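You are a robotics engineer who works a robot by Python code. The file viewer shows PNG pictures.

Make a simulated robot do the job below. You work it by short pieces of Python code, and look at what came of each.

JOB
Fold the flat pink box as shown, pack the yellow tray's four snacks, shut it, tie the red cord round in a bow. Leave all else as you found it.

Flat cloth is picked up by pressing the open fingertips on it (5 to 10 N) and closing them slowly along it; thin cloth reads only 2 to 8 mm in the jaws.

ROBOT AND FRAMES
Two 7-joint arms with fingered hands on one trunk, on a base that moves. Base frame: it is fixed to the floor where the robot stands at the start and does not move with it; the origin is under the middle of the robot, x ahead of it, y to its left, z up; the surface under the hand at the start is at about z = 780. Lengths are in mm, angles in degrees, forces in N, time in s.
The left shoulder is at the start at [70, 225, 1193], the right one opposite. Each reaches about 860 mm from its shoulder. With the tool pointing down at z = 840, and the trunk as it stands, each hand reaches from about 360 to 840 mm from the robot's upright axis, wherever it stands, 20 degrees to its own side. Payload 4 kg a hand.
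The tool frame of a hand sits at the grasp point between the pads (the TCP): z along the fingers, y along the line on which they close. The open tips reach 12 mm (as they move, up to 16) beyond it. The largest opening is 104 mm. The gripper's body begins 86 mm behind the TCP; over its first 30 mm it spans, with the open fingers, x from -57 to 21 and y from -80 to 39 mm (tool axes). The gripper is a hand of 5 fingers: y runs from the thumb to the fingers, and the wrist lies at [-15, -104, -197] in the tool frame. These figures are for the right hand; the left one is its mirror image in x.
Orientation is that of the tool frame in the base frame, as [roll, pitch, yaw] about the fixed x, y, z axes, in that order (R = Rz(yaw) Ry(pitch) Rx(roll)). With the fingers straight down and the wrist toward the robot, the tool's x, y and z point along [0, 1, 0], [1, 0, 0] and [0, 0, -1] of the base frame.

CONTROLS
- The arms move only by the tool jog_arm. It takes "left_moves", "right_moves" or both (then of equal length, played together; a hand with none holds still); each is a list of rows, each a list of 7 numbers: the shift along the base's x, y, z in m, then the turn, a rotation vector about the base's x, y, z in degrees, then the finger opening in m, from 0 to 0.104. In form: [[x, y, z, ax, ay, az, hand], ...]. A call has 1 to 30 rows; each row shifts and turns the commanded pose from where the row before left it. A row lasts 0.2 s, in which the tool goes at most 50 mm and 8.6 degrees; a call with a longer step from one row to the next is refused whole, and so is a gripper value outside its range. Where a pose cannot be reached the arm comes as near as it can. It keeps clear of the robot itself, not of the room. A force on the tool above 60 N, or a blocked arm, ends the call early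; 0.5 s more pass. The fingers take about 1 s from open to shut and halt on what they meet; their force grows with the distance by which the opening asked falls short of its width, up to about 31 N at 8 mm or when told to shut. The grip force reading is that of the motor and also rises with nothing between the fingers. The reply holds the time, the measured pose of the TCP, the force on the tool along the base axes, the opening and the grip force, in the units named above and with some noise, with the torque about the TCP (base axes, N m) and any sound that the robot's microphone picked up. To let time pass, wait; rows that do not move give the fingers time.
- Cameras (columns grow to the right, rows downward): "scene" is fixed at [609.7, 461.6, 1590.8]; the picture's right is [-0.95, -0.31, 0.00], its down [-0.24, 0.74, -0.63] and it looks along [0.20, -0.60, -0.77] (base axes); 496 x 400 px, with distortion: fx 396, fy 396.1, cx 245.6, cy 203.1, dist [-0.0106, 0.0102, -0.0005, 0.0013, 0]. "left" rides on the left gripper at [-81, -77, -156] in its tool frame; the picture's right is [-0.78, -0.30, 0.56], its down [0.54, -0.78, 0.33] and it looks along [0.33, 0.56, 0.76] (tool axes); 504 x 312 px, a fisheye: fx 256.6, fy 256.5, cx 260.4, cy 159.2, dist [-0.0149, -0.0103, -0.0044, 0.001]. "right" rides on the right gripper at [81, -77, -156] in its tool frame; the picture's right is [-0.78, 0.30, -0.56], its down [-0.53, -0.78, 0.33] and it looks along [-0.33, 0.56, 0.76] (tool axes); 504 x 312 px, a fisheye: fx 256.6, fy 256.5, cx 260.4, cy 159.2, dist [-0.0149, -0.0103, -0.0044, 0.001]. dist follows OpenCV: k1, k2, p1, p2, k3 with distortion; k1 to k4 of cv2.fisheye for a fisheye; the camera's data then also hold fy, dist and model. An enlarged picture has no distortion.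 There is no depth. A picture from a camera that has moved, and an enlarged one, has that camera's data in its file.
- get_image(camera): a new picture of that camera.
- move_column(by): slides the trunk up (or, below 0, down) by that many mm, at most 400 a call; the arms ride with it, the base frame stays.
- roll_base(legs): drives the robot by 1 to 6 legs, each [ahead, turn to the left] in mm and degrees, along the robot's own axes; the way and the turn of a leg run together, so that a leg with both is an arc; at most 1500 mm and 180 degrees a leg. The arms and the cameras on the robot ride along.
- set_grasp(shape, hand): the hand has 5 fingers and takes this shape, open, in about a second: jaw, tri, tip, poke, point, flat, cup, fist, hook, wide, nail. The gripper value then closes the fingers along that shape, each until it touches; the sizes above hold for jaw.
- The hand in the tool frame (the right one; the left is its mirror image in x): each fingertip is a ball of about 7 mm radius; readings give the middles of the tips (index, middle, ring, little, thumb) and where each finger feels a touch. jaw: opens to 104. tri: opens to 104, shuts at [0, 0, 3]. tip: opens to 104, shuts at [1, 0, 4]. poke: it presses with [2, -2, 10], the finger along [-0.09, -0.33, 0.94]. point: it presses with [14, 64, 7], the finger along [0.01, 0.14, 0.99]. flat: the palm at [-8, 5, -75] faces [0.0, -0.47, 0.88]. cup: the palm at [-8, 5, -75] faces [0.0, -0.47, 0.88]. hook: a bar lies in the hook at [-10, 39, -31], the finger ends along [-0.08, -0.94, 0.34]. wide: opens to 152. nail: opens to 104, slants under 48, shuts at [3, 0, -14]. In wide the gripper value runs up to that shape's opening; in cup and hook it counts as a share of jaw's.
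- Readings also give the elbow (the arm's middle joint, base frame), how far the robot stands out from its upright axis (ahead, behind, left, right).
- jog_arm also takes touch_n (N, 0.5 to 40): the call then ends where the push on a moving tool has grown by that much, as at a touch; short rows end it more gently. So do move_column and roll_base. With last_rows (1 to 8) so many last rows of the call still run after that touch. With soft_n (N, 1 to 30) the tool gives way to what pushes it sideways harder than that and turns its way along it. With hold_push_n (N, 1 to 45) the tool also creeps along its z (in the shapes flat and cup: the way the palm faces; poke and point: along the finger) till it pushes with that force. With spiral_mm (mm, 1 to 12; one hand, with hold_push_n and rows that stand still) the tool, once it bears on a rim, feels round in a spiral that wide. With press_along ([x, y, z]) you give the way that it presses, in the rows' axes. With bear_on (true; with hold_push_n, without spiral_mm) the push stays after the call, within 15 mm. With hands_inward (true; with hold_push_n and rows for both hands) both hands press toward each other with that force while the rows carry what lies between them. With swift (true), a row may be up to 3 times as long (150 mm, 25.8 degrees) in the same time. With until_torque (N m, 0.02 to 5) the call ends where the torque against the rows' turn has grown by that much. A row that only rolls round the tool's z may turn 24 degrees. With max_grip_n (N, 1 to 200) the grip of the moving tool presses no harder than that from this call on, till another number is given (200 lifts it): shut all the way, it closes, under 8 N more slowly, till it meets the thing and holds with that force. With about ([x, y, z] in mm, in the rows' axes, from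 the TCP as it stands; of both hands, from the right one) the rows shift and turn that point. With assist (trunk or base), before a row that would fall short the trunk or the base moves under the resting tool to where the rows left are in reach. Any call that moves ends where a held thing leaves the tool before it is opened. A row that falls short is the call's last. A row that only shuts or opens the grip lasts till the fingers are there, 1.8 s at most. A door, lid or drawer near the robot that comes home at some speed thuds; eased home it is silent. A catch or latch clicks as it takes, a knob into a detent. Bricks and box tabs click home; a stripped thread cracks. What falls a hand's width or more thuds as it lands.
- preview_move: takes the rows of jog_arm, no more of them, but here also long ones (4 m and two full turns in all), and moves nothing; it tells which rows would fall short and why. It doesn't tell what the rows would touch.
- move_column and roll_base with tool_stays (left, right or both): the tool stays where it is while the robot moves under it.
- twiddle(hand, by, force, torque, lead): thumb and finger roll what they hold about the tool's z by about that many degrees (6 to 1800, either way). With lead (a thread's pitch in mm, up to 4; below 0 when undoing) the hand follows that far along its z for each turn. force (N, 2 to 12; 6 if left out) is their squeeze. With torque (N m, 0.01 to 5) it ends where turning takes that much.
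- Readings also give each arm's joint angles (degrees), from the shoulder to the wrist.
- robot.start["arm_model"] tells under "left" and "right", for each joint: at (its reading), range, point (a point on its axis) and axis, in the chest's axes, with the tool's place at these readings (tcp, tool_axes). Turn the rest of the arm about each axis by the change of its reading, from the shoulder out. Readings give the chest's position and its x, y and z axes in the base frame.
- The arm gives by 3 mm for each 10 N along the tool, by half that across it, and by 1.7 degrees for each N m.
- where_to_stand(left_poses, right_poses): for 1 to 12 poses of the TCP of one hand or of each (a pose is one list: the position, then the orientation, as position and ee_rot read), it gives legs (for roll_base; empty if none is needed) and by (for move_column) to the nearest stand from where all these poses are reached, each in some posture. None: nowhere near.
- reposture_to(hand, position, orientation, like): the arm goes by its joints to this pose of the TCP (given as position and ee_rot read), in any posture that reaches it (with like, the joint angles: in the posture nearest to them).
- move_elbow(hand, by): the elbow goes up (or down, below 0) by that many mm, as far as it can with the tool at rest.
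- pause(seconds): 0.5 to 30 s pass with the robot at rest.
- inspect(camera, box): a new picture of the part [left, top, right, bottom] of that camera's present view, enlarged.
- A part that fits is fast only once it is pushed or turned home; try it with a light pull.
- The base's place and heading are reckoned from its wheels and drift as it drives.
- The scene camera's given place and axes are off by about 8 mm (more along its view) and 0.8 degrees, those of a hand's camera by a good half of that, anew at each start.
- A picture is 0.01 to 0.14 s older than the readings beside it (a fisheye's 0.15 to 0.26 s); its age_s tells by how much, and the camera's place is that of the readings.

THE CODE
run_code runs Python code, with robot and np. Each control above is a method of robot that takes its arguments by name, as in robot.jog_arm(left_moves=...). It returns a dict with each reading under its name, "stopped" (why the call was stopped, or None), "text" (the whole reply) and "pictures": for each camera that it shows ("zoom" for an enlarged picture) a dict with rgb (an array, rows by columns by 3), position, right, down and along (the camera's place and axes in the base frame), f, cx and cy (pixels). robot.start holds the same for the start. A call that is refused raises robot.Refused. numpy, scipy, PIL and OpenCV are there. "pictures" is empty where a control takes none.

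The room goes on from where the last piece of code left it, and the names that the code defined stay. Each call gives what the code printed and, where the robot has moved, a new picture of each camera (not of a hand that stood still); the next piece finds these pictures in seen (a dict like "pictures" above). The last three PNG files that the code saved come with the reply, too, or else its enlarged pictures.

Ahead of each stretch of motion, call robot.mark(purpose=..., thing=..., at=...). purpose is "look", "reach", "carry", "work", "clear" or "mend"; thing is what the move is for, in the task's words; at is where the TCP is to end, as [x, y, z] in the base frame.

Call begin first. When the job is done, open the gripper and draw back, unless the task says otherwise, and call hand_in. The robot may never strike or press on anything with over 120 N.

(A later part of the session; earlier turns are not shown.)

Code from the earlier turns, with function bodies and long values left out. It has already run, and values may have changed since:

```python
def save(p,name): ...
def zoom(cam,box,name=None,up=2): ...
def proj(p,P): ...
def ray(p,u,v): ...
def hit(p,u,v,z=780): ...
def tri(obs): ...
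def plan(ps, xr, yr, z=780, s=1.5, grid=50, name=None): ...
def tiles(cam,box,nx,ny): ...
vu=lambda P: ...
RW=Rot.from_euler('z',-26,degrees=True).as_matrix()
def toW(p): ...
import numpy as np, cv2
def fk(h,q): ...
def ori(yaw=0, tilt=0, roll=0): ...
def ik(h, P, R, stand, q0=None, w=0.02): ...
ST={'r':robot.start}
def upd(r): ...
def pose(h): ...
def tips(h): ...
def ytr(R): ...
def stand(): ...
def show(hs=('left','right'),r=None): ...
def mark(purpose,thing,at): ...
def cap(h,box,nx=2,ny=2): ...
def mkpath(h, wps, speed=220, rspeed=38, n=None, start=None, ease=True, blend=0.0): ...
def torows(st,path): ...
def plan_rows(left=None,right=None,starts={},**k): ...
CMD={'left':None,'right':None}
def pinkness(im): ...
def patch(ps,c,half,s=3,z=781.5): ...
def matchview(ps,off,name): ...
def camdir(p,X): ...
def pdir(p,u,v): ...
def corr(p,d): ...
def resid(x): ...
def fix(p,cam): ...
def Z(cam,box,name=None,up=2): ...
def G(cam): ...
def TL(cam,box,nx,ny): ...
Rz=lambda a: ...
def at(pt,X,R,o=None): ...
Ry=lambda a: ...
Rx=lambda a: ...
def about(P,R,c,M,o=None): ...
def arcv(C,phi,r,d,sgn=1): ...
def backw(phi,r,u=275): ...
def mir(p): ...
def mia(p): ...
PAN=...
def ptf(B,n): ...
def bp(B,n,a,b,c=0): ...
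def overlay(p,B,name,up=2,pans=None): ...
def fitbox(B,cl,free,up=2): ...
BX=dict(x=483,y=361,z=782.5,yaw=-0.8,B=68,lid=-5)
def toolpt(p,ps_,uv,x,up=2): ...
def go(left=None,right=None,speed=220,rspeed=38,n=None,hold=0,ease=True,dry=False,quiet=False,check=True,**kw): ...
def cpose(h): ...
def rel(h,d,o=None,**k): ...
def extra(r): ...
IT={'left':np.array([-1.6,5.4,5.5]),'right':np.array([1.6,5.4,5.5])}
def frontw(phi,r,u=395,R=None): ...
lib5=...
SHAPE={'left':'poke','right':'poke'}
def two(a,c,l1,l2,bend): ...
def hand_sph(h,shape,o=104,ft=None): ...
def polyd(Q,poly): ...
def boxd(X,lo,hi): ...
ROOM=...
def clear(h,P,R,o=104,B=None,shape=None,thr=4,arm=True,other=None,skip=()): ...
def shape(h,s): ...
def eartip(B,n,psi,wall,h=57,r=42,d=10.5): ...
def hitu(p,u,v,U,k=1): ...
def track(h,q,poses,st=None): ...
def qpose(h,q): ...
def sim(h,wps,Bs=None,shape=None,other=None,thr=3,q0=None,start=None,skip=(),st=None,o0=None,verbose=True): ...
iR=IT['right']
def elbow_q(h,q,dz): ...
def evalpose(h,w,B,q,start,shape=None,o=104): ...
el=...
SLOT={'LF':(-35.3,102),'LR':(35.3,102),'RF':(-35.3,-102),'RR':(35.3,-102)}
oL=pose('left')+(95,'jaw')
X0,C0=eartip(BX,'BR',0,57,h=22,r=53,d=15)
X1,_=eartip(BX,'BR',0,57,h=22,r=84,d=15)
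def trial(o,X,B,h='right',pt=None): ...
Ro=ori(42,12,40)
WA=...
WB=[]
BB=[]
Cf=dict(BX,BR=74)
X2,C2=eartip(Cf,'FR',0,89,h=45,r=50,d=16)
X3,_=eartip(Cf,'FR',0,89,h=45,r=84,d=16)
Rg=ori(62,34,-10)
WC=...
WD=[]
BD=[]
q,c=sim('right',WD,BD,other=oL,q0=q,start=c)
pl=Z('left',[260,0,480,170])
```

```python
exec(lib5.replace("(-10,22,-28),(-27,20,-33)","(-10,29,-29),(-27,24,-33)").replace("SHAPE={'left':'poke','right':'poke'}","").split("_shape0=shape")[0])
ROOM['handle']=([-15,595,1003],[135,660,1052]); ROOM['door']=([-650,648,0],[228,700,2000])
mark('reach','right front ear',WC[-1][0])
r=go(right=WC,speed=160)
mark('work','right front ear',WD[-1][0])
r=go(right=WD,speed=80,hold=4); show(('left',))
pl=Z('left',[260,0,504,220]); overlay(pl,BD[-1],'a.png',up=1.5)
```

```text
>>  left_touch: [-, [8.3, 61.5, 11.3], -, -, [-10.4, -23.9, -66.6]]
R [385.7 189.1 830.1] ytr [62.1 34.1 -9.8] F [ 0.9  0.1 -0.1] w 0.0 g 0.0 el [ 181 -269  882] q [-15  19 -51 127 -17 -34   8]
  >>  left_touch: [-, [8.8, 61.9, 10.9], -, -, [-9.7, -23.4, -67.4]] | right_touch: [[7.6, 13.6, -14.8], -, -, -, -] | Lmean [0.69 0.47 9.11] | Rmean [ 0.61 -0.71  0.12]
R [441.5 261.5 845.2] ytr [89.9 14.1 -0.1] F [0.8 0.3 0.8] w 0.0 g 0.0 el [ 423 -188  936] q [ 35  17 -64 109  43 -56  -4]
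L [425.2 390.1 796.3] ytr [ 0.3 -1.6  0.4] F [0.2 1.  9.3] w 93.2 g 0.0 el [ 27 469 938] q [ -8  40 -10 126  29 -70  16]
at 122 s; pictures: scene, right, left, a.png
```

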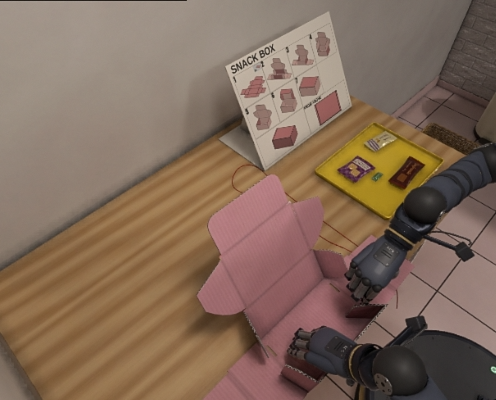

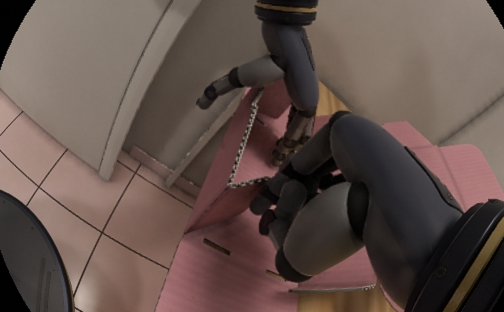

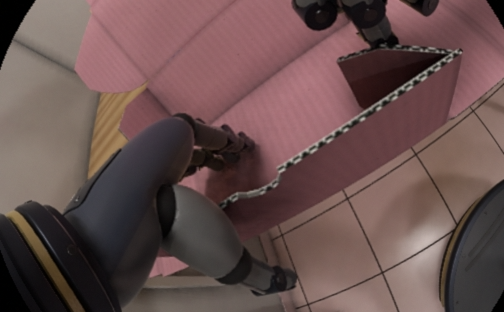

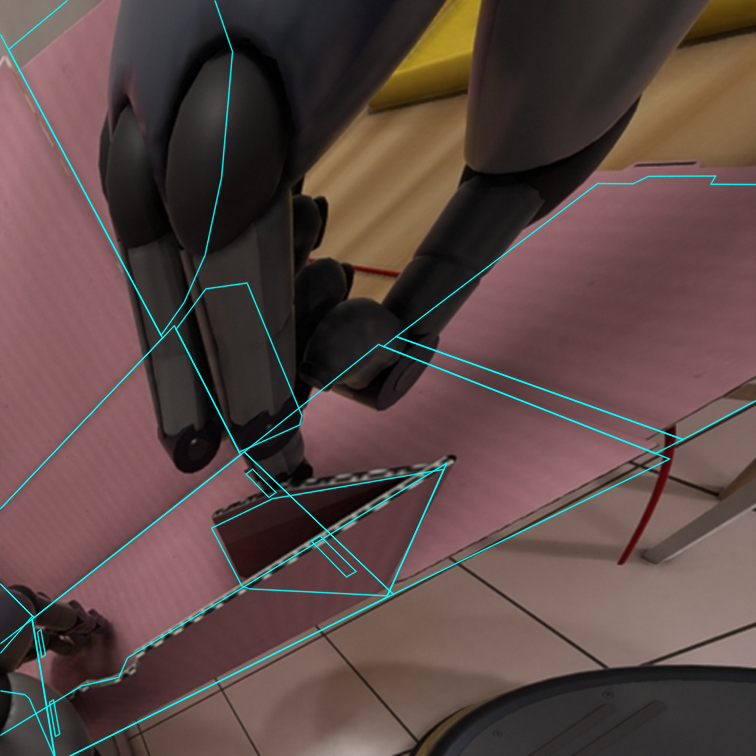

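```python
BX.update(FR=76,BR=76,B=57,F=88,SR=1.5)
oL=pose('left')+(95,'jaw')
def sidetip(B,n,phi,a,r,d=11):
    C=dict(B); C[n]=phi; s=1 if n[1]=='L' else -1; return bp(C,n,a,s*(108+r),-d),C
Ru=ori(40,55,-12)
Xu,_=sidetip(BX,'SR',-4,-55,62)
WE=[WD[-3],WD[-4],at(iR,eartip(BX,'FR',62,88,h=47,r=52,d=13)[0],ori(72,26),104),at(iR,[385,178,812],ori(52,44,-8),104),at(iR,[378,172,772],Ru,104),at(iR,[392,176,756],Ru,104)]
q,c=sim('right',WE,[BD[-3],BD[-4]]+[BX]*4,other=oL)
WF=[];BF=[]
for phi,a,r_,o in[(-6,-60,62,(40,55,-12)),(8,-54,62,(42,55,-12)),(22,-48,64,(48,54,-10)),(38,-42,66,(56,52,-8)),(55,-34,68,(66,48,-4)),(72,-26,68,(76,44,0)),(85,-20,68,(82,42,0)),(93,-16,68,(86,40,0))]:
    X,C=sidetip(BX,'SR',phi,a,r_); C['SR']=min(max(phi,1),90); C['FR']=C['BR']=max(76,C['SR']); WF.append(at(iR,X,ori(*o),104)); BF.append(C)
q,c=sim('right',WF,BF,other=oL,q0=q,start=c)
go(right=WE+WF[:1],dry=True);
```

```text
0 [452 238 841] q [ 29  22 -61 113  38 -51   0] el [ 406 -222  924]  index-FR -5
  1 [453 225 837] q [ 25  24 -59 116  32 -49   3] el [ 387 -239  916]  index-FR -1
  2 [443 200 834] q [ 12  27 -55 122  18 -43   9] el [ 331 -271  900]  
  3 [381 171 812] q [-33  10 -38 121 -32  -8  11] el [  74 -251  910]  
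  4 [373 166 771] q [-45 -12 -21 103 -38  29  -2] el [  -7 -146  954]  
  5 [387 170 755] q [-42 -13 -20  99 -37  29  -2] el [   8 -140  941]  
  0 [408 174 765] q [-39 -12 -21 100 -37  25   0] el [  20 -140  932]  index-SR -4
  1 [414 172 780] q [-38  -8 -23 104 -38  21   4] el [  28 -160  925]  index-SR -8
  2 [421 171 796] q [-33   2 -28 110 -37  13  13] el [  64 -209  906]  index-SR -8, index-TR -1, middle-IR -4, ring-IR -8, little-IR -8
  3 [428 175 814] q [-23  15 -37 115 -33   2  23] el [ 135 -265  890]  index-SR -8, index-TR -8, index-IR -6, middle-IR -8, ring-IR -9, little-IR -10, thumb-IR 2, palm-IR -16
  4 [437 185 832] q [ -5  29 -50 118 -21  -8  32] el [ 251 -309  897]  index-SR -3, index-TR -4, index-IR -10, middle-IR -10, ring-IR -6, palm-IR -8
  5 [447 201 844] q [ 18  37 -66 117  -6 -11  38] el [ 360 -314  933]  index-SR 1, index-TR 2, index-IR 2, middle-IR -5
  6 [454 215 850] q [ 32  38 -76 114   2  -9  39] el [ 415 -302  963]  index-SR 1, middle-IR 2
  7 [459 225 852] q [ 42  37 -84 112   7  -8  40] el [ 450 -288  989]  index-FR -0, index-SR -3, index-TR 2, middle-IR -1
11 rows: every row is in reach
at 124 s; pictures: scene
```

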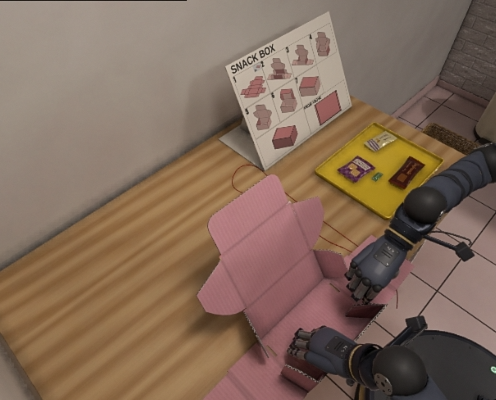

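```python
def clr(h,w,B,shape=None,o=104,tipname='index',ntip=3,pans=None):
    n,S,r=hand_sph(h,shape or SHAPE[h],o); idx=[i for i,k in enumerate(n) if k==tipname][-ntip:]; m=np.ones(len(n),bool); m[idx]=False
    X=(w[0]+S@w[1].T)[m]; r=r[m]; d=99
    for nm in (pans or PAN):
        Rp_,t=ptf(B,nm); d=min(d,(polyd((X-t)@Rp_,PAN[nm][3])-r).min())
    return min(d,(boxd(X,*ROOM['table'])-r).min()+3)
for phi,a in[(2,-58),(15,-57),(30,-57),(45,-56),(60,-52),(75,-42),(90,-28)]:
    X,C=sidetip(BX,'SR',phi,a,66); C['FR']=C['BR']=max(76,phi)
    print(phi,' '.join('%d/%d/%d:%.0f'%(y,t,ro,clr('right',at(iR,X,ori(y,t,ro)),C)) for y in(10,25,45,70) for t,ro in((50,0),(62,0),(62,20),(70,0))))
```

```text
2 10/50/0:-0 10/62/0:-1 10/62/20:-2 10/70/0:-1 25/50/0:-0 25/62/0:-2 25/62/20:-4 25/70/0:-2 45/50/0:-1 45/62/0:-3 45/62/20:-9 45/70/0:-4 70/50/0:-1 70/62/0:-5 70/62/20:-11 70/70/0:-8
15 10/50/0:-1 10/62/0:-2 10/62/20:-5 10/70/0:-2 25/50/0:-2 25/62/0:-4 25/62/20:-10 25/70/0:-3 45/50/0:-4 45/62/0:-8 45/62/20:-12 45/70/0:-10 70/50/0:-7 70/62/0:-13 70/62/20:-16 70/70/0:-16
30 10/50/0:-3 10/62/0:-4 10/62/20:-6 10/70/0:-2 25/50/0:-6 25/62/0:-6 25/62/20:-9 25/70/0:-3 45/50/0:-10 45/62/0:-10 45/62/20:-9 45/70/0:-8 70/50/0:-16 70/62/0:-15 70/62/20:-15 70/70/0:-11
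45 10/50/0:-6 10/62/0:-5 10/62/20:-6 10/70/0:-3 25/50/0:-8 25/62/0:-6 25/62/20:-4 25/70/0:-4 45/50/0:-10 45/62/0:-10 45/62/20:-3 45/70/0:-7 70/50/0:-13 70/62/0:-10 70/62/20:-5 70/70/0:-7
60 10/50/0:-10 10/62/0:-7 10/62/20:-3 10/70/0:-6 25/50/0:-9 25/62/0:-4 25/62/20:0 25/70/0:-2 45/50/0:-8 45/62/0:-1 45/62/20:3 45/70/0:2 70/50/0:-9 70/62/0:-1 70/62/20:5 70/70/0:5
75 10/50/0:-9 10/62/0:-5 10/62/20:2 10/70/0:-4 25/50/0:-5 25/62/0:-0 25/62/20:5 25/70/0:2 45/50/0:1 45/62/0:5 45/62/20:9 45/70/0:7 70/50/0:2 70/62/0:9 70/62/20:11 70/70/0:11
90 10/50/0:-1 10/62/0:-0 10/62/20:1 10/70/0:-0 25/50/0:3 25/62/0:5 25/62/20:10 25/70/0:6 45/50/0:7 45/62/0:9 45/62/20:13 45/70/0:11 70/50/0:10 70/62/0:13 70/62/20:15 70/70/0:10
at 124 s; pictures: none, as the robot has not moved
```

```python
Ru=ori(22,63,0)
WE=[WD[-3],WD[-4],at(iR,eartip(BX,'FR',62,88,h=47,r=52,d=13)[0],ori(70,28),104),at(iR,[388,175,815],ori(42,48,0),104),at(iR,[378,174,776],Ru,104),at(iR,[392,176,760],Ru,104)]
WF=[];BF=[]
for phi,a,r_,o in[(-6,-60,63,(22,63,0)),(8,-57,63,(22,64,0)),(22,-56,64,(22,66,0)),(38,-55,66,(26,66,0)),(52,-52,68,(36,64,8)),(66,-44,68,(50,61,12)),(80,-32,68,(62,56,10)),(92,-22,68,(70,52,6))]:
    X,C=sidetip(BX,'SR',phi,a,r_); C['SR']=min(max(phi,1),90); C['FR']=C['BR']=max(76,C['SR']); WF.append(at(iR,X,ori(*o),104)); BF.append(C)
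q,c=sim('right',WE+WF,[BD[-3],BD[-4]]+[BX]*4+BF,other=oL)
go(right=WE+WF,dry=True);
```

```text
0 [452 238 841] q [ 29  22 -61 113  38 -51   0] el [ 406 -222  924]  index-FR -5
  1 [453 225 837] q [ 25  24 -59 116  32 -49   3] el [ 387 -239  916]  index-FR -1
  2 [443 200 834] q [  9  26 -53 123  15 -41  10] el [ 315 -273  895]  
  3 [383 169 815] q [-43  -3 -30 117 -34   5  11] el [  10 -191  940]  
  4 [372 170 774] q [-45 -21 -21  89 -13  49 -20] el [ -7 -94 963]  
  5 [386 172 758] q [-41 -21 -19  85 -12  49 -20] el [  9 -90 950]  
  6 [406 176 763] q [-39 -21 -19  86 -11  46 -20] el [ 17 -88 943]  index-SR -3
  7 [409 173 778] q [-40 -21 -20  89 -12  45 -19] el [ 13 -91 946]  index-SR -8
  8 [410 174 794] q [-41 -21 -21  91 -12  46 -19] el [ 11 -93 948]  index-SR -8, ring-IR -2
  9 [412 178 812] q [-41 -18 -24  96 -13  40 -17] el [   9 -109  945]  index-SR -6, index-TR -1, middle-IR -3, ring-IR -3
  10 [416 185 827] q [-38  -9 -28 104 -11  28  -5] el [  28 -154  924]  index-SR -2, index-TR -2, index-IR -2, middle-IR -2
  11 [425 197 838] q [-27   5 -34 110  -7  14   8] el [  97 -219  891]  index-SR 1
  12 [439 211 846] q [-11  19 -43 113  -2   1  18] el [ 201 -266  879]  index-SR 1
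  13 [451 224 850] q [  4  26 -52 112   3  -4  22] el [ 287 -281  891]  index-FR 1, index-SR -2
22 rows: every row is in reach
at 126 s; pictures: scene
```

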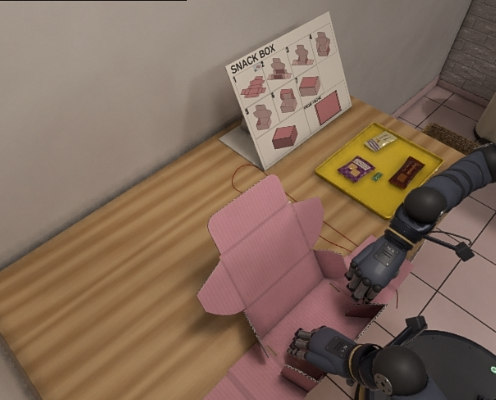

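```python
r=rel('left',[-1,0,-4],quiet=True)
Ru=ori(30,60,0)
WE[-2]=at(iR,[380,174,776],Ru,104); WE[-1]=at(iR,[394,176,760],Ru,104)
WF=[];BF=[]
for phi,a,r_,o in[(-6,-60,63,(30,60,0)),(8,-57,63,(29,62,0)),(22,-56,64,(27,65,0)),(38,-55,66,(28,66,0)),(52,-52,68,(36,64,8)),(66,-44,68,(50,61,12)),(80,-32,68,(62,56,10)),(92,-22,68,(70,52,6))]:
    X,C=sidetip(BX,'SR',phi,a,r_); C['SR']=min(max(phi,1),90); C['FR']=C['BR']=max(76,C['SR']); WF.append(at(iR,X,ori(*o),104)); BF.append(C)
mark('reach','right side wall',WF[0][0])
r=go(right=WE+WF[:1],speed=140); show(('left',))
mark('work','right side wall',WF[-1][0])
r=go(right=WF[1:3],speed=60,hold=2); show(('left',))
pl=Z('left',[260,0,504,220]); overlay(pl,BF[2],'a.png',up=1.5)
ps=Z('scene',[260,200,460,380]); overlay(ps,BF[2],'b.png',up=1.5)
```

```text
>>  left_touch: [-, [8.1, 62.0, 11.8], -, -, [-10.0, -21.4, -69.4]]
R [407.1 174.5 763.2] ytr [30.3 59.8  0.1] F [-0.  -0.1 -1.2] w 0.0 g 0.1 el [ 176 -239  876] q [ -13   14  -62   93 -116  -54  115]
L [426.4 390.3 793.6] ytr [ 0.3 -0.9  0.6] F [ 1.4  0.7 13.8] w 103.0 g 0.1 el [ 27 466 941] q [ -9  40 -10 126  28 -68  15]
  >>  left_touch: [-, [7.8, 62.3, 10.4], -, -, [-10.4, -22.1, -69.5]] | right_touch: [[1.7, 8.0, 0.3], -, -, -, -] | Lmean [ 1.06  0.32 14.17] | Rmean [-1.33 -0.76 -1.54]
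R [410.8 173.3 792.7] ytr [27.4 65.   0. ] F [-2.8 -1.7 -2.4] w 0.0 g 0.0 el [ 175 -236  873] q [ -13   13  -63   94 -120  -59  114]
L [426.3 390.2 793.9] ytr [ 0.3 -0.8  0.5] F [ 2.  -0.  13.7] w 97.5 g 0.0 el [ 27 466 941] q [ -9  40 -10 126  28 -68  15]
at 135 s; pictures: scene, right, left, a.png, b.png
```

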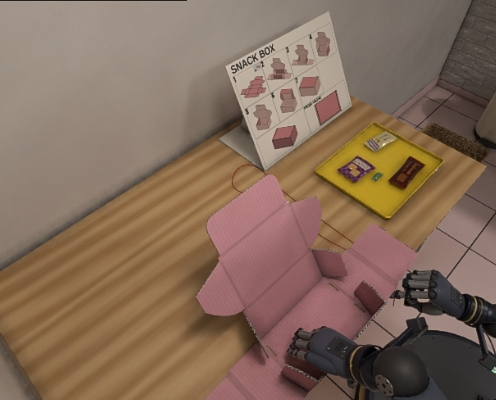

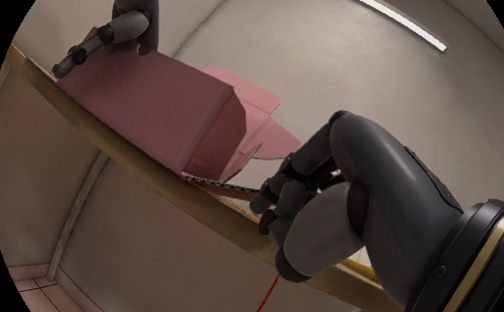

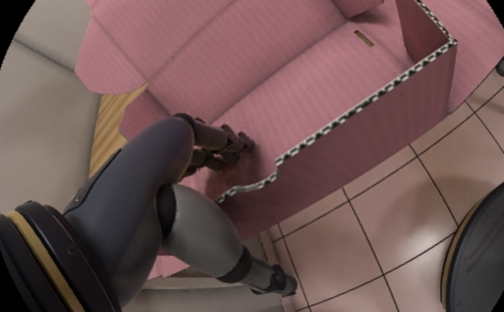

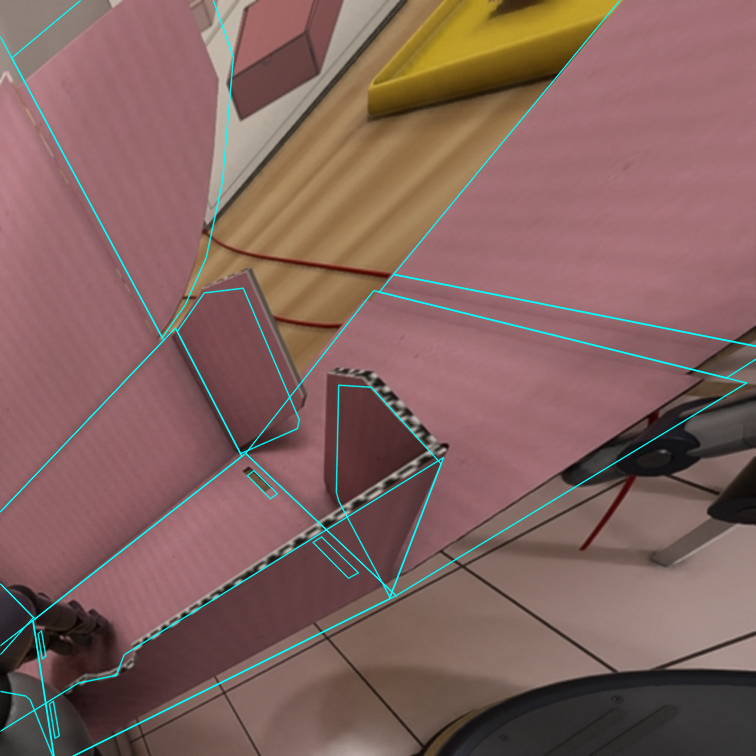

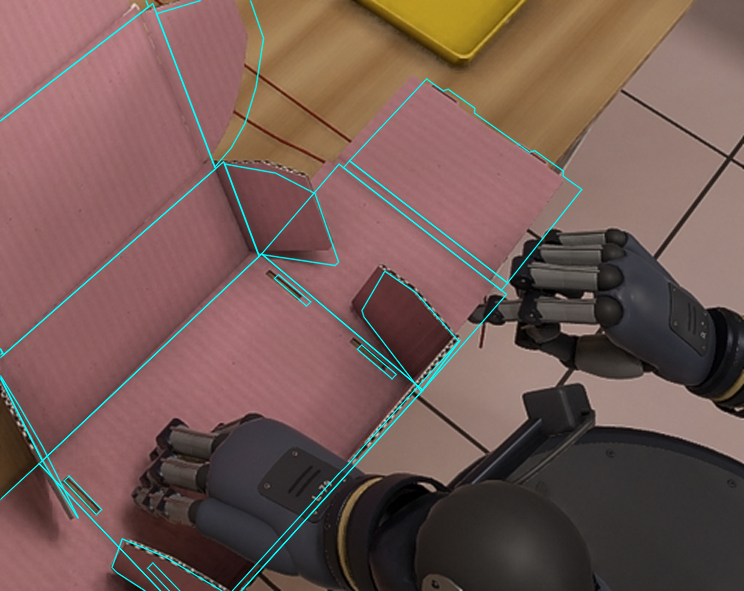

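```python
fitbox(BX,[(ps,(285,284),'base',SLOT['RR']),(ps,(372,356),'base',SLOT['RF']),(ps,(82,495),'base',SLOT['LR'])],['x','y','yaw'],up=1.5)
BX.update(SR=17,FR=76,BR=70,B=56)
pr=Z('right',[170,130,310,250]); overlay(pr,BX,'a.png',up=1.5)
R_,t_=ptf(BX,'SR'); print(np.round(R_.T@(tips('right')[0]-t_),1), ST['r']['right_fingertips'][0])
```

```text
{'x': 479.8, 'y': 347.0, 'yaw': -0.2} res [1.  0.9 0.2]
[ -68.7 -170.7  -10.1] [2.9, -0.5, 1.4]
at 137 s; pictures: a.png
```

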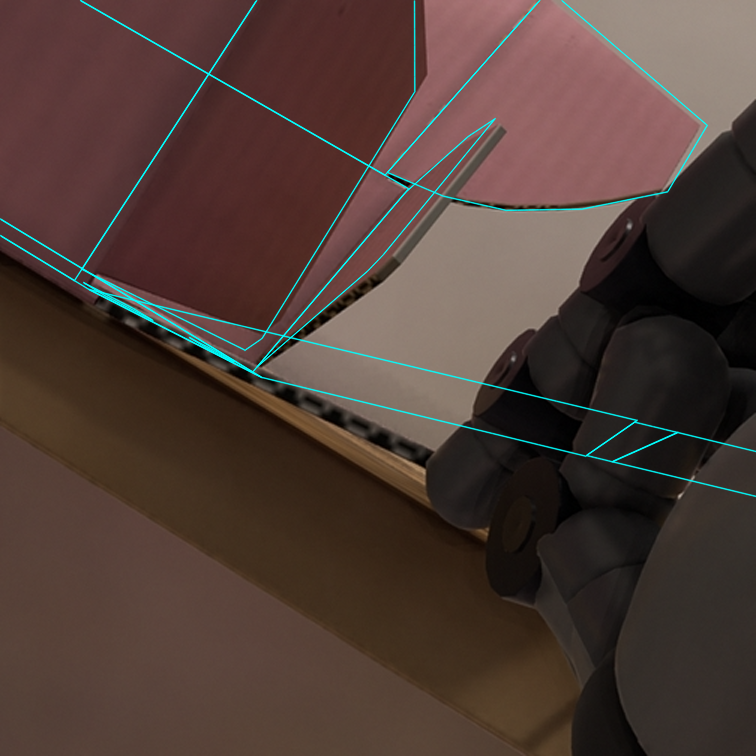

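```python
r=upd(robot.pause(seconds=0.5)); extra(r); show(); print(np.round(tips('right')[0],1))
BX.update(SR=4)
ps=Z('scene',[260,200,460,380]); overlay(ps,BX,'a.png',up=1.5)
pr=Z('right',[130,100,370,300]); overlay(pr,BX,'b.png',up=1.5)
```

```text
>>  left_touch: [-, [8.5, 62.3, 10.7], -, -, -] | right_touch: [[-2.6, 4.5, 7.4], -, -, -, -] | Lmean [ 3.91  0.24 13.27] | Rmean [-1.56 -0.84 -0.94]
L [427.6 390.1 796.1] ytr [ 0.3 -0.8  0.5] F [ 3.4  1.1 12.7] w 97.2 g 0.0 el [ 27 466 941] q [ -9  40 -10 126  28 -68  15]
R [410.9 173.1 793. ] ytr [27.4 64.9  0. ] F [-2.1 -0.8 -1.8] w 0.0 g 0.0 el [ 175 -236  873] q [ -13   13  -63   94 -120  -59  114]
[412.6 176.3 791.8]
at 140 s; pictures: scene, a.png, b.png
```

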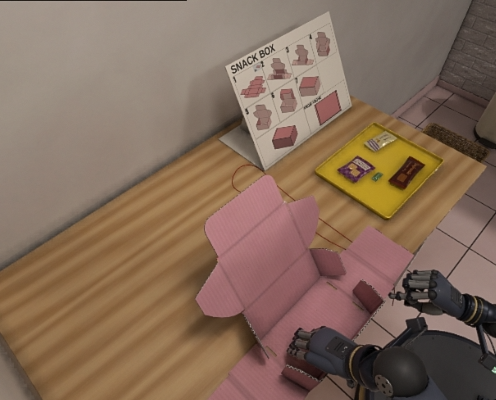

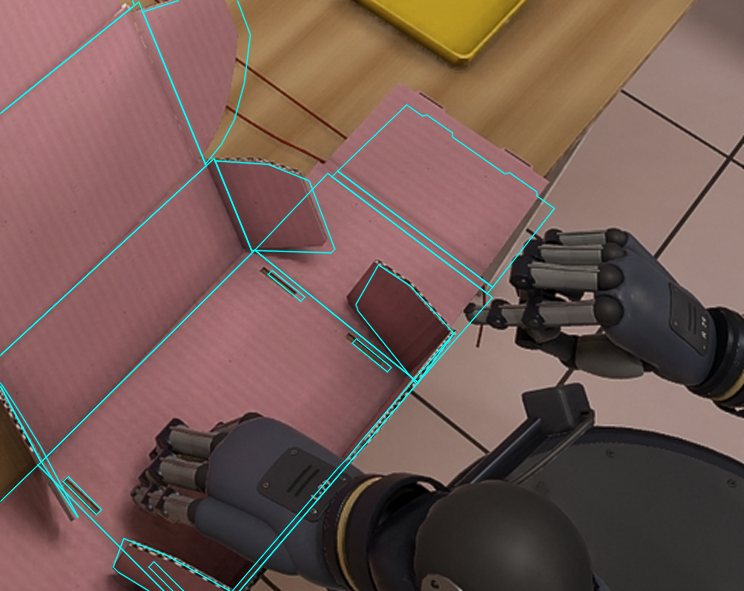

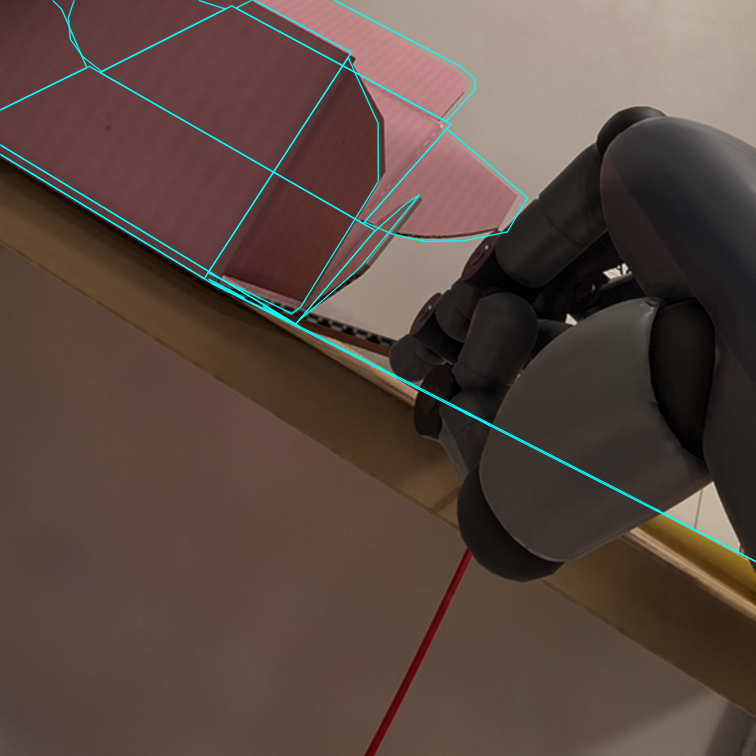

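```python
fitbox(BX,[(ps,(279,281),'base',SLOT['RR']),(ps,(365,350),'base',SLOT['RF']),(ps,(82,495),'base',SLOT['LR'])],['x','y','yaw'],up=1.5)
W=[]
for phi,a,r_,o in[(25,-60,64,(30,72,0)),(36,-58,65,(33,78,0)),(46,-57,66,(36,80,0))]:
    X,C=sidetip(BX,'SR',phi,a,r_); W.append(at(iR,X,ori(*o),104))
r=go(right=W,speed=50,hold=2); show(('left',)); print(np.round(tips('right')[0],1))
BX.update(SR=38)
ps=Z('scene',[260,200,460,380]); overlay(ps,BX,'a.png',up=1.5)
pr=Z('right',[130,60,370,280]); overlay(pr,BX,'b.png',up=1.5)
```

```text
{'x': 482.4, 'y': 346.9, 'yaw': 1.1} res [0.3 0.9 1. ]
  >>  left_touch: [-, [8.5, 60.3, 10.9], -, -, [-9.0, -22.4, -68.6]] | right_touch: [[-0.6, 2.3, 9.7], -, -, -, -] | Lmean [ 3.37  0.42 13.92] | Rmean [-1.92 -1.13 -1.81]
R [423.7 178.5 815.8] ytr [36.1 79.7 -0.1] F [-2.3 -1.2 -2.5] w 0.0 g 0.1 el [ 230 -240  872] q [  -4   17  -68   88 -131  -65  130]
L [427.2 390.1 796. ] ytr [ 0.3 -0.8  0.5] F [ 2.8  0.2 12.4] w 96.3 g 0.0 el [ 27 466 941] q [ -9  40 -10 126  28 -68  15]
[425.1 182.  815.4]
at 145 s; pictures: scene, right, a.png, b.png
```

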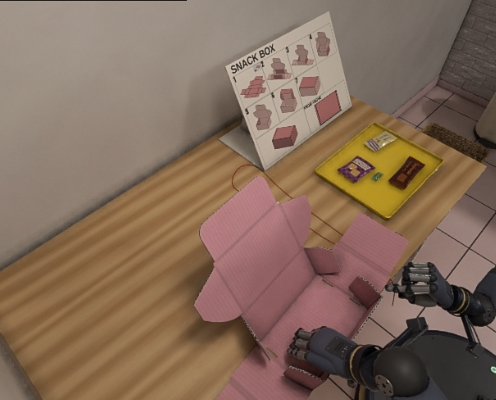

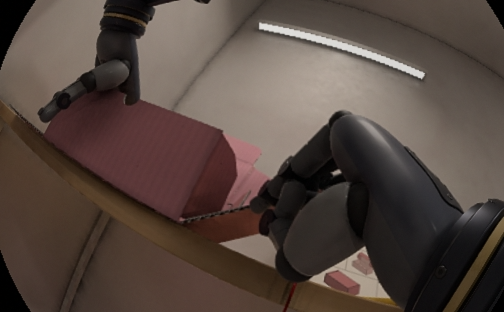

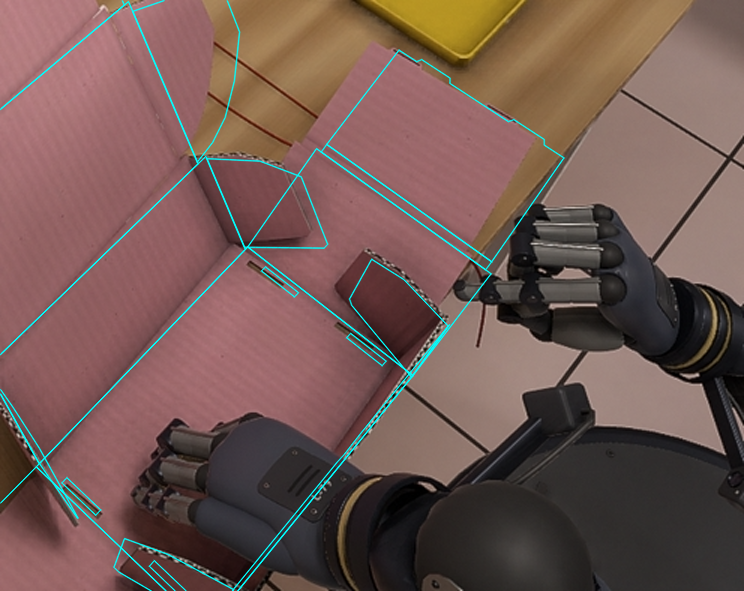

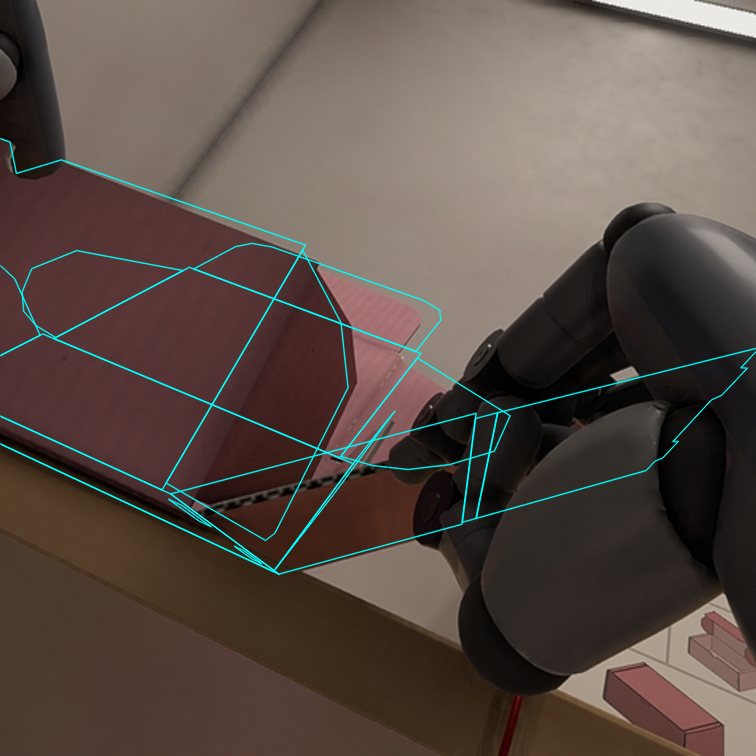

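```python
fitbox(BX,[(ps,(266,274),'base',SLOT['RR']),(ps,(353,338),'base',SLOT['RF']),(ps,(80,497),'base',SLOT['LR'])],['x','y','yaw'],up=1.5)
R_,t_=ptf(dict(BX,SR=33),'SR'); print(np.round(R_.T@(tips('right')[0]-t_),1))
P,R=CMD['right']; T0=P+R@iR
W=[]
for d in (8,16,24):
    M=Rz(BX['yaw'])@Rx(-d)@Rz(-BX['yaw']); c=bp(BX,'base',-68,-108)
    X=c+M@(T0-c); W.append(at(iR,X,Rx(-d*0.8)@R,104))
r=go(right=W,speed=50,hold=2); show(('left',)); print(np.round(tips('right')[0],1))
BX.update(SR=55)
ps=Z('scene',[260,200,460,380]); overlay(ps,BX,'a.png',up=1.5)
pr=Z('right',[130,60,370,280]); overlay(pr,BX,'b.png',up=1.5)
```

```text
{'x': 487.5, 'y': 347.1, 'yaw': 3.9} res [0.2 1.  0.9]
[ -73.5 -169.7   -1.4]
  >>  left_touch: [-, [7.9, 62.0, 10.5], -, -, [-9.0, -21.4, -67.7]] | Lmean [ 0.98  0.49 14.69] | Rmean [-0.19 -0.27  0.14]
R [422.7 199.1 836.6] ytr [ 37.8  68.2 -15.6] F [0.3 0.5 0.3] w 0.0 g 0.1 el [ 201 -253  876] q [ -10   17  -62  103 -121  -42  102]
L [426.4 389.9 794.8] ytr [ 0.3 -0.8  0.5] F [ 1.3  0.6 14.3] w 103.5 g 0.1 el [ 27 466 941] q [ -9  40 -10 126  28 -68  15]
[424.1 202.2 835.1]
at 148 s; pictures: scene, right, left, a.png, b.png
```

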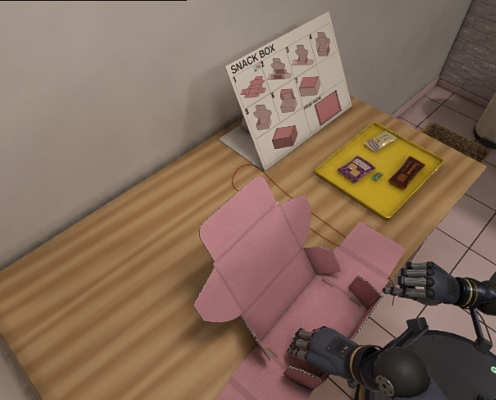

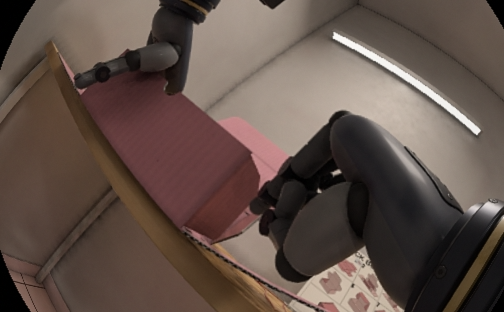

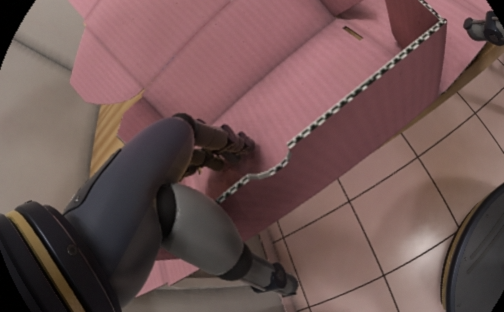

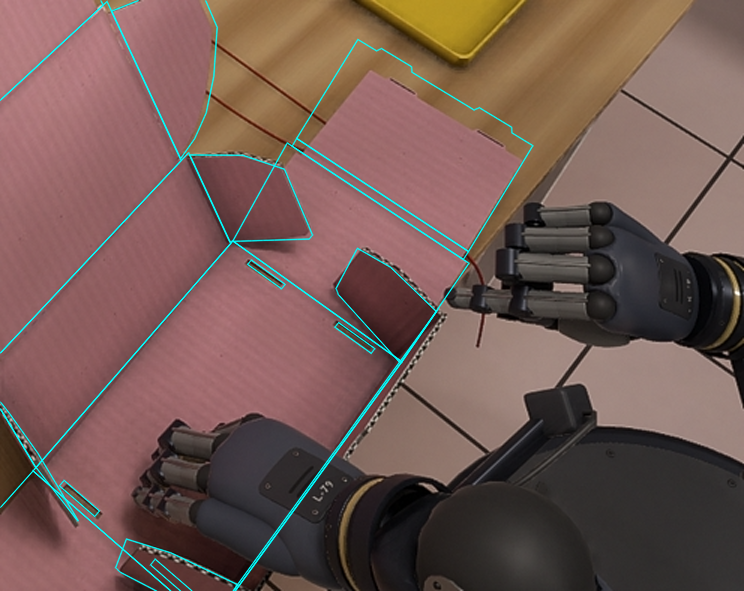

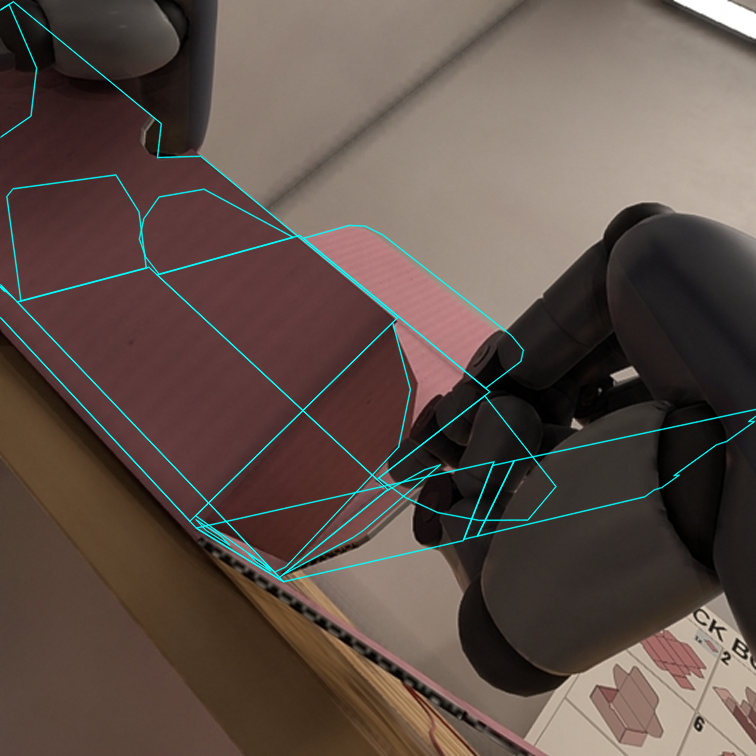

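```python
BX.update(SR=12,IR=0,F=86)
fitbox(BX,[(ps,(371,70),'IR',(62,-279.5)),(ps,(521,161),'IR',(-62,-279.5)),(pr,(515,750),'IR',(-64,-215)),],['SR'],up=1.5) if False else None
fitbox(BX,[(ps,(371,70),'IR',(62,-279.5)),(ps,(521,161),'IR',(-62,-279.5))],['SR'],up=1.5)
pr=Z('right',[150,170,380,312]); overlay(pr,BX,'a.png',up=1.5,pans=['SR','TR','IR'])
pl=Z('left',[380,0,504,130]); overlay(pl,BX,'b.png',up=1.5,pans=['SR','TR','IR','FR','BR'])
print(np.round(bp(BX,'IR',-62,-279.5,-3)),np.round(bp(BX,'IR',62,-279.5,-3)))
```

```text
{'SR': 11.9} res [3.6 6.6]
[445.  67. 815.] [568.  76. 815.]
at 148 s; pictures: a.png, b.png
```

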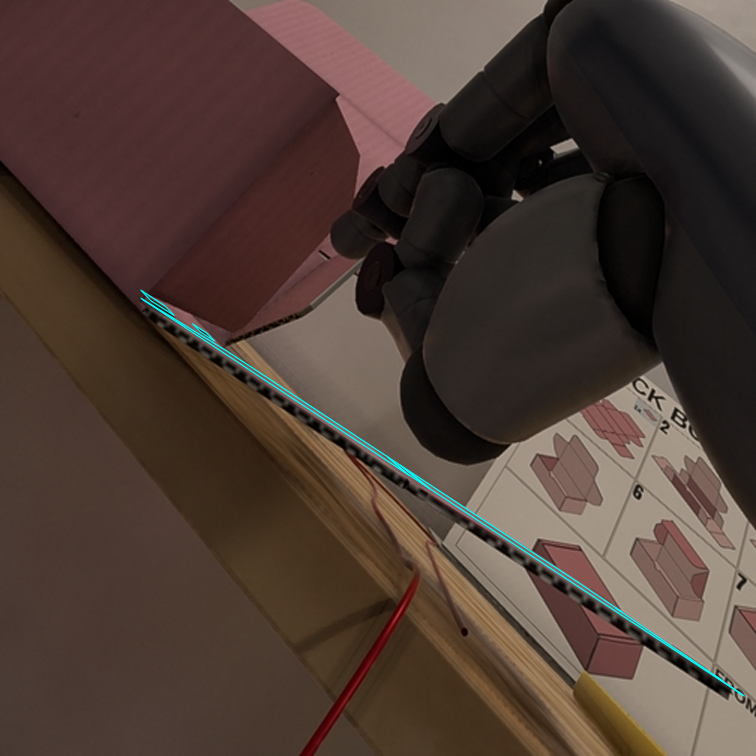

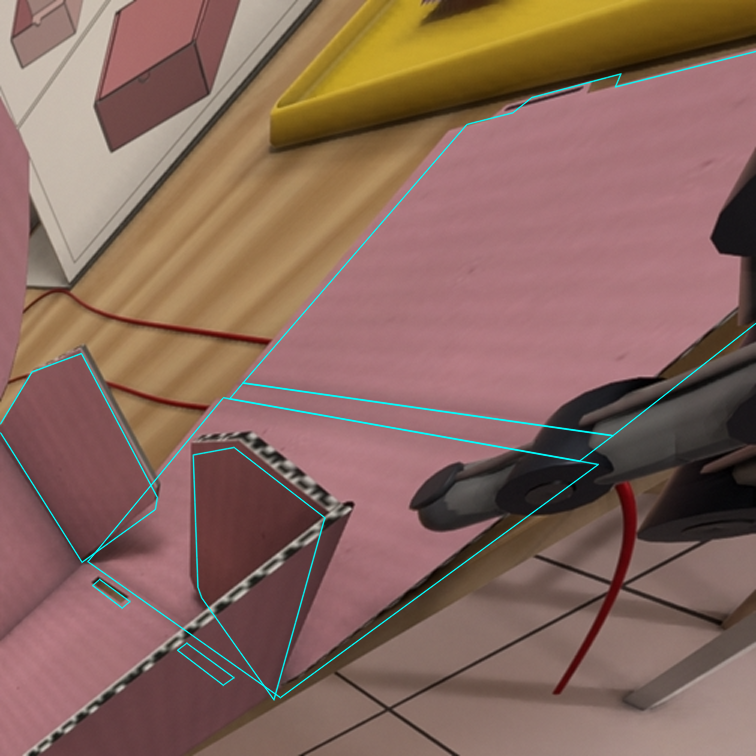

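```python
BX.update(SR=10.5,F=85,FR=76,BR=72,B=56)
MT=np.array([-10.9,101.5,-14.]); oL=pose('left')+(100,'jaw'); yw=BX['yaw']
def Rb(yaw,tilt=0,roll=0): return ori(yaw+BX['yaw'],tilt,roll)
W0=[at(iR,[405,150,845],ori(50,55,-10),104),([470,-60,835],Rb(85,18,-4),104)]
q,c=sim('right',W0,BX,other=oL)
def stip(phi,r,a=2,d=11.5,inner=0):
    C=dict(BX,SR=phi,IR=inner); C['FR']=max(76,phi); C['BR']=max(72,phi)
    return bp(C,'SR' if r<88 else 'IR',a,-(108+r),-d),C
W1=[at(MT,bp(BX,'base',2,-300,14),Rb(90,16,-5),104),at(MT,bp(BX,'base',2,-252,10),Rb(90,16,-5),104)];B1=[BX,BX]
for phi,r_,t in[(16,135,16),(26,110,16),(38,80,14),(52,70,12),(66,68,8),(80,68,4),(92,68,0)]:
    X,C=stip(phi,r_); C['SR']=min(phi,90); W1.append(at(MT,X,Rb(90,t,-5),104)); B1.append(C)
q,c=sim('right',W1,B1,shape='flat',other=oL,q0=q,start=c)
go(right=W0,dry=True);
```

```text
0 [401 143 844] q [ -19   29  -52  121 -101  -23   92] el [ 175 -328  910]  
  1 [470 -60 835] q [  93   78 -140  126  -26   10   73] el [ 386 -449 1183]  
  0 [509 -46 755] q [  69   65 -120  108  -17   15   59] el [ 433 -408 1130]  
  1 [506   2 751] q [  70   58 -120  108  -16    9   62] el [ 460 -378 1118]  index-IR -6, middle-IR -9, ring-IR -7, little-IR -1
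  2 [505  13 767] q [  74   57 -124  110  -15    7   64] el [ 468 -372 1130]  index-IR -8, middle-IR -8, ring-IR -8, little-IR -5
  3 [503  42 779] q [  78   53 -126  112  -14    2   67] el [ 486 -351 1137]  index-IR -9, middle-IR -10, ring-IR -10, little-IR -8
  4 [501  74 784] q [  82   45 -130  112  -11   -3   70] el [ 511 -314 1149]  middle-SR 1, index-TR 2, middle-TR 0, index-IR -1, middle-IR -4, ring-IR -3, little-IR -1
  5 [499  91 795] q [  88   40 -133  114   -7   -7   73] el [ 525 -287 1169]  middle-SR 1, middle-TR 3
  6 [498 103 812] q [  96   33 -139  116   -1  -10   76] el [ 538 -251 1207]  middle-SR 1
  7 [496 116 826] q [ 102   25 -142  117    5  -12   78] el [ 543 -210 1244]  middle-SR 1
  8 [495 129 836] q [ 108   18 -144  116   12  -13   81] el [ 540 -167 1276]  middle-SR -1
10 rows: every row is in reach
at 148 s; pictures: scene
```

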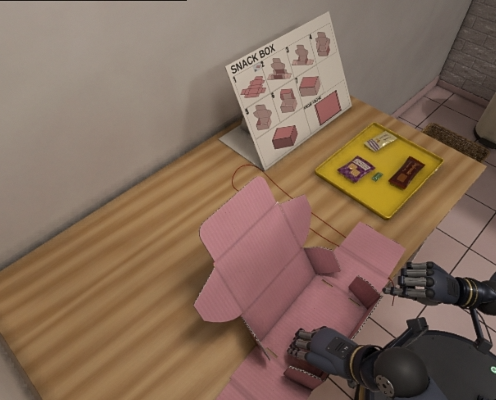

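```python
tgt=([470,-60,835],Rb(85,18,-4),104)
for nm,mid in dict(a=[at(iR,[400,120,850],ori(40,20,0),104)],b=[at(iR,[405,110,850],ori(85,62,0),104)],c=[at(iR,[400,150,850],ori(20,25,0),104)],d=[at(iR,[410,130,850],ori(75,50,-15),104)],e=[at(iR,[410,150,850],ori(65,60,-15),104),at(iR,[430,80,850],ori(88,45,-10),104)]).items():
    q,c=sim('right',mid+[tgt],verbose=False); print(nm,np.round(q),np.round(track('right',q,[c])[0][2]), np.round(elbow_q('right',q,-300)))
```

```text
a [ 23.  81. -62. 126. 113. -20. -71.] [ 341. -465. 1131.] [  -7.   -3.   27.  126.   62. -111.  -75.]
b [  96.   74. -145.  129. -123.   -2.  170.] [ 402. -439. 1187.] [  96.   74. -145.  129. -123.   -2.  170.]
c [ 21.  81. -61. 126. 113. -21. -71.] [ 340. -465. 1130.] [  -7.   -3.   27.  126.   62. -111.  -75.]
d [  3.  78. -40. 126. -73.  25. 113.] [ 324. -466. 1111.] [  -8.   -3.   27.  126. -118.  111.  105.]
e [  92.   75. -141.  129. -124.   -0.  170.] [ 396. -443. 1181.] [  92.   75. -141.  129. -124.   -0.  170.]
at 148 s; pictures: none, as the robot has not moved
```

```python
mark('mend','right side wall',W1[1][0])
r=go(right=[at(iR,[400,130,850],ori(42,25,0),104),([478,-55,832],Rb(88,17,-5),104)],speed=200)
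el=RW.T@np.array(r['right_elbow'])
if el[2]>1000:
    r=upd(robot.move_elbow(hand='right',by=float(930-el[2]))); show(('right',)); CMD['right']=None
shape('right','flat')
q,c=sim('right',W1,B1,other=oL)
```

```text
NOT RUN: right hand would fall short: row 7 (row 7: the arm would meet the robot's body; short by 5.0 mm and 2.0 degrees; another posture of the arm reaches the last pose; with assist the robot looks for a place from which the rows are in reach)
right fingertips at the last pose, as now bent (base frame): [[405.0, -258.0, 828.0], [404.0, -277.0, 876.0], [416.0, -288.0, 884.0], [425.0, -296.0, 891.0], [392.0, -269.0, 869.0]]
Traceback (most recent call last):
  File "code74", line 3, in <module>
    r=go(right=[at(iR,[400,130,850],ori(42,25,0),104),([478,-55,832],Rb(88,17,-5),104)],speed=200)
  File "code32", line 22, in go
    print('NOT RUN:',t); raise RuntimeError('reach')
                         ^^^^^^^^^^^^^^^^^^^^^^^^^^^
RuntimeError: reach
at 148 s; pictures: scene
```

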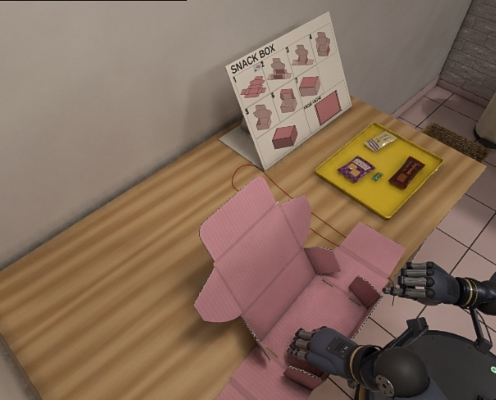

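```python
W0=[at(iR,[415,120,850],ori(62,42,-8),104),([478,-55,832],Rb(88,17,-5),104)]
r=go(right=W0,speed=200)
el=RW.T@np.array(r['right_elbow'])
if el[2]>1000:
    r=upd(robot.move_elbow(hand='right',by=float(930-el[2]))); show(('right',)); CMD['right']=None
shape('right','flat')
q,c=sim('right',W1,B1,other=oL)
```

```text
>>  left_touch: [-, [8.3, 61.8, 12.0], -, -, -]
R [475.7 -55.5 832.5] ytr [92.3 17.  -4.9] F [ 1.1  0.1 -0.1] w 0.0 g 0.0 el [ 412 -432 1196] q [ 101   73 -148  124  -13   11   60]
R [478.3 -55.  831.9] ytr [92.3 17.  -4.9] F [ 0.7 -0.  -0.1] w 0.0 g 0.2 el [ 326 -460 1091] q [  4  74 -38 124 -76  31 114]
  >>  left_touch: [-, [7.7, 62.1, 11.5], -, -, -]
right flat 0.0 [[10.4, 92.4, -18.7], [-11.0, 99.8, -12.5], [-31.9, 87.1, -15.0], [-56.5, 66.1, -27.0], [44.6, 54.1, -46.2]]
  0 [509 -46 755] q [  8  61 -42 108 -78  38 104] el [ 333 -423 1023]  
  1 [506   2 751] q [ 13  54 -47 108 -89  37 114] el [ 347 -397  998]  index-IR -6, middle-IR -9, ring-IR -7, little-IR -1
  2 [505  13 767] q [ 14  54 -47 111 -92  38 120] el [ 352 -396  999]  index-IR -8, middle-IR -8, ring-IR -8, little-IR -5
  3 [503  42 779] q [ 17  51 -49 112 -99  39 128] el [ 363 -379  988]  index-IR -9, middle-IR -10, ring-IR -10, little-IR -8
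  4 [501  74 784] q [  21   46  -51  113 -109   43  138] el [ 376 -353  972]  middle-SR 1, index-TR 2, middle-TR 0, index-IR -1, middle-IR -4, ring-IR -3, little-IR -1
  5 [499  91 795] q [  23   43  -52  114 -115   47  145] el [ 386 -337  966]  middle-SR 1, middle-TR 3
  6 [498 103 812] q [  27   40  -53  116 -120   55  153] el [ 400 -319  964]  middle-SR 1
  7 [496 116 826] q [  31   36  -54  117 -124   62  159] el [ 416 -295  962]  middle-SR 1
  8 [495 129 836] q [  35   32  -56  117 -127   69  164] el [ 431 -270  962]  middle-SR -1
at 156 s; pictures: scene, right, left
```

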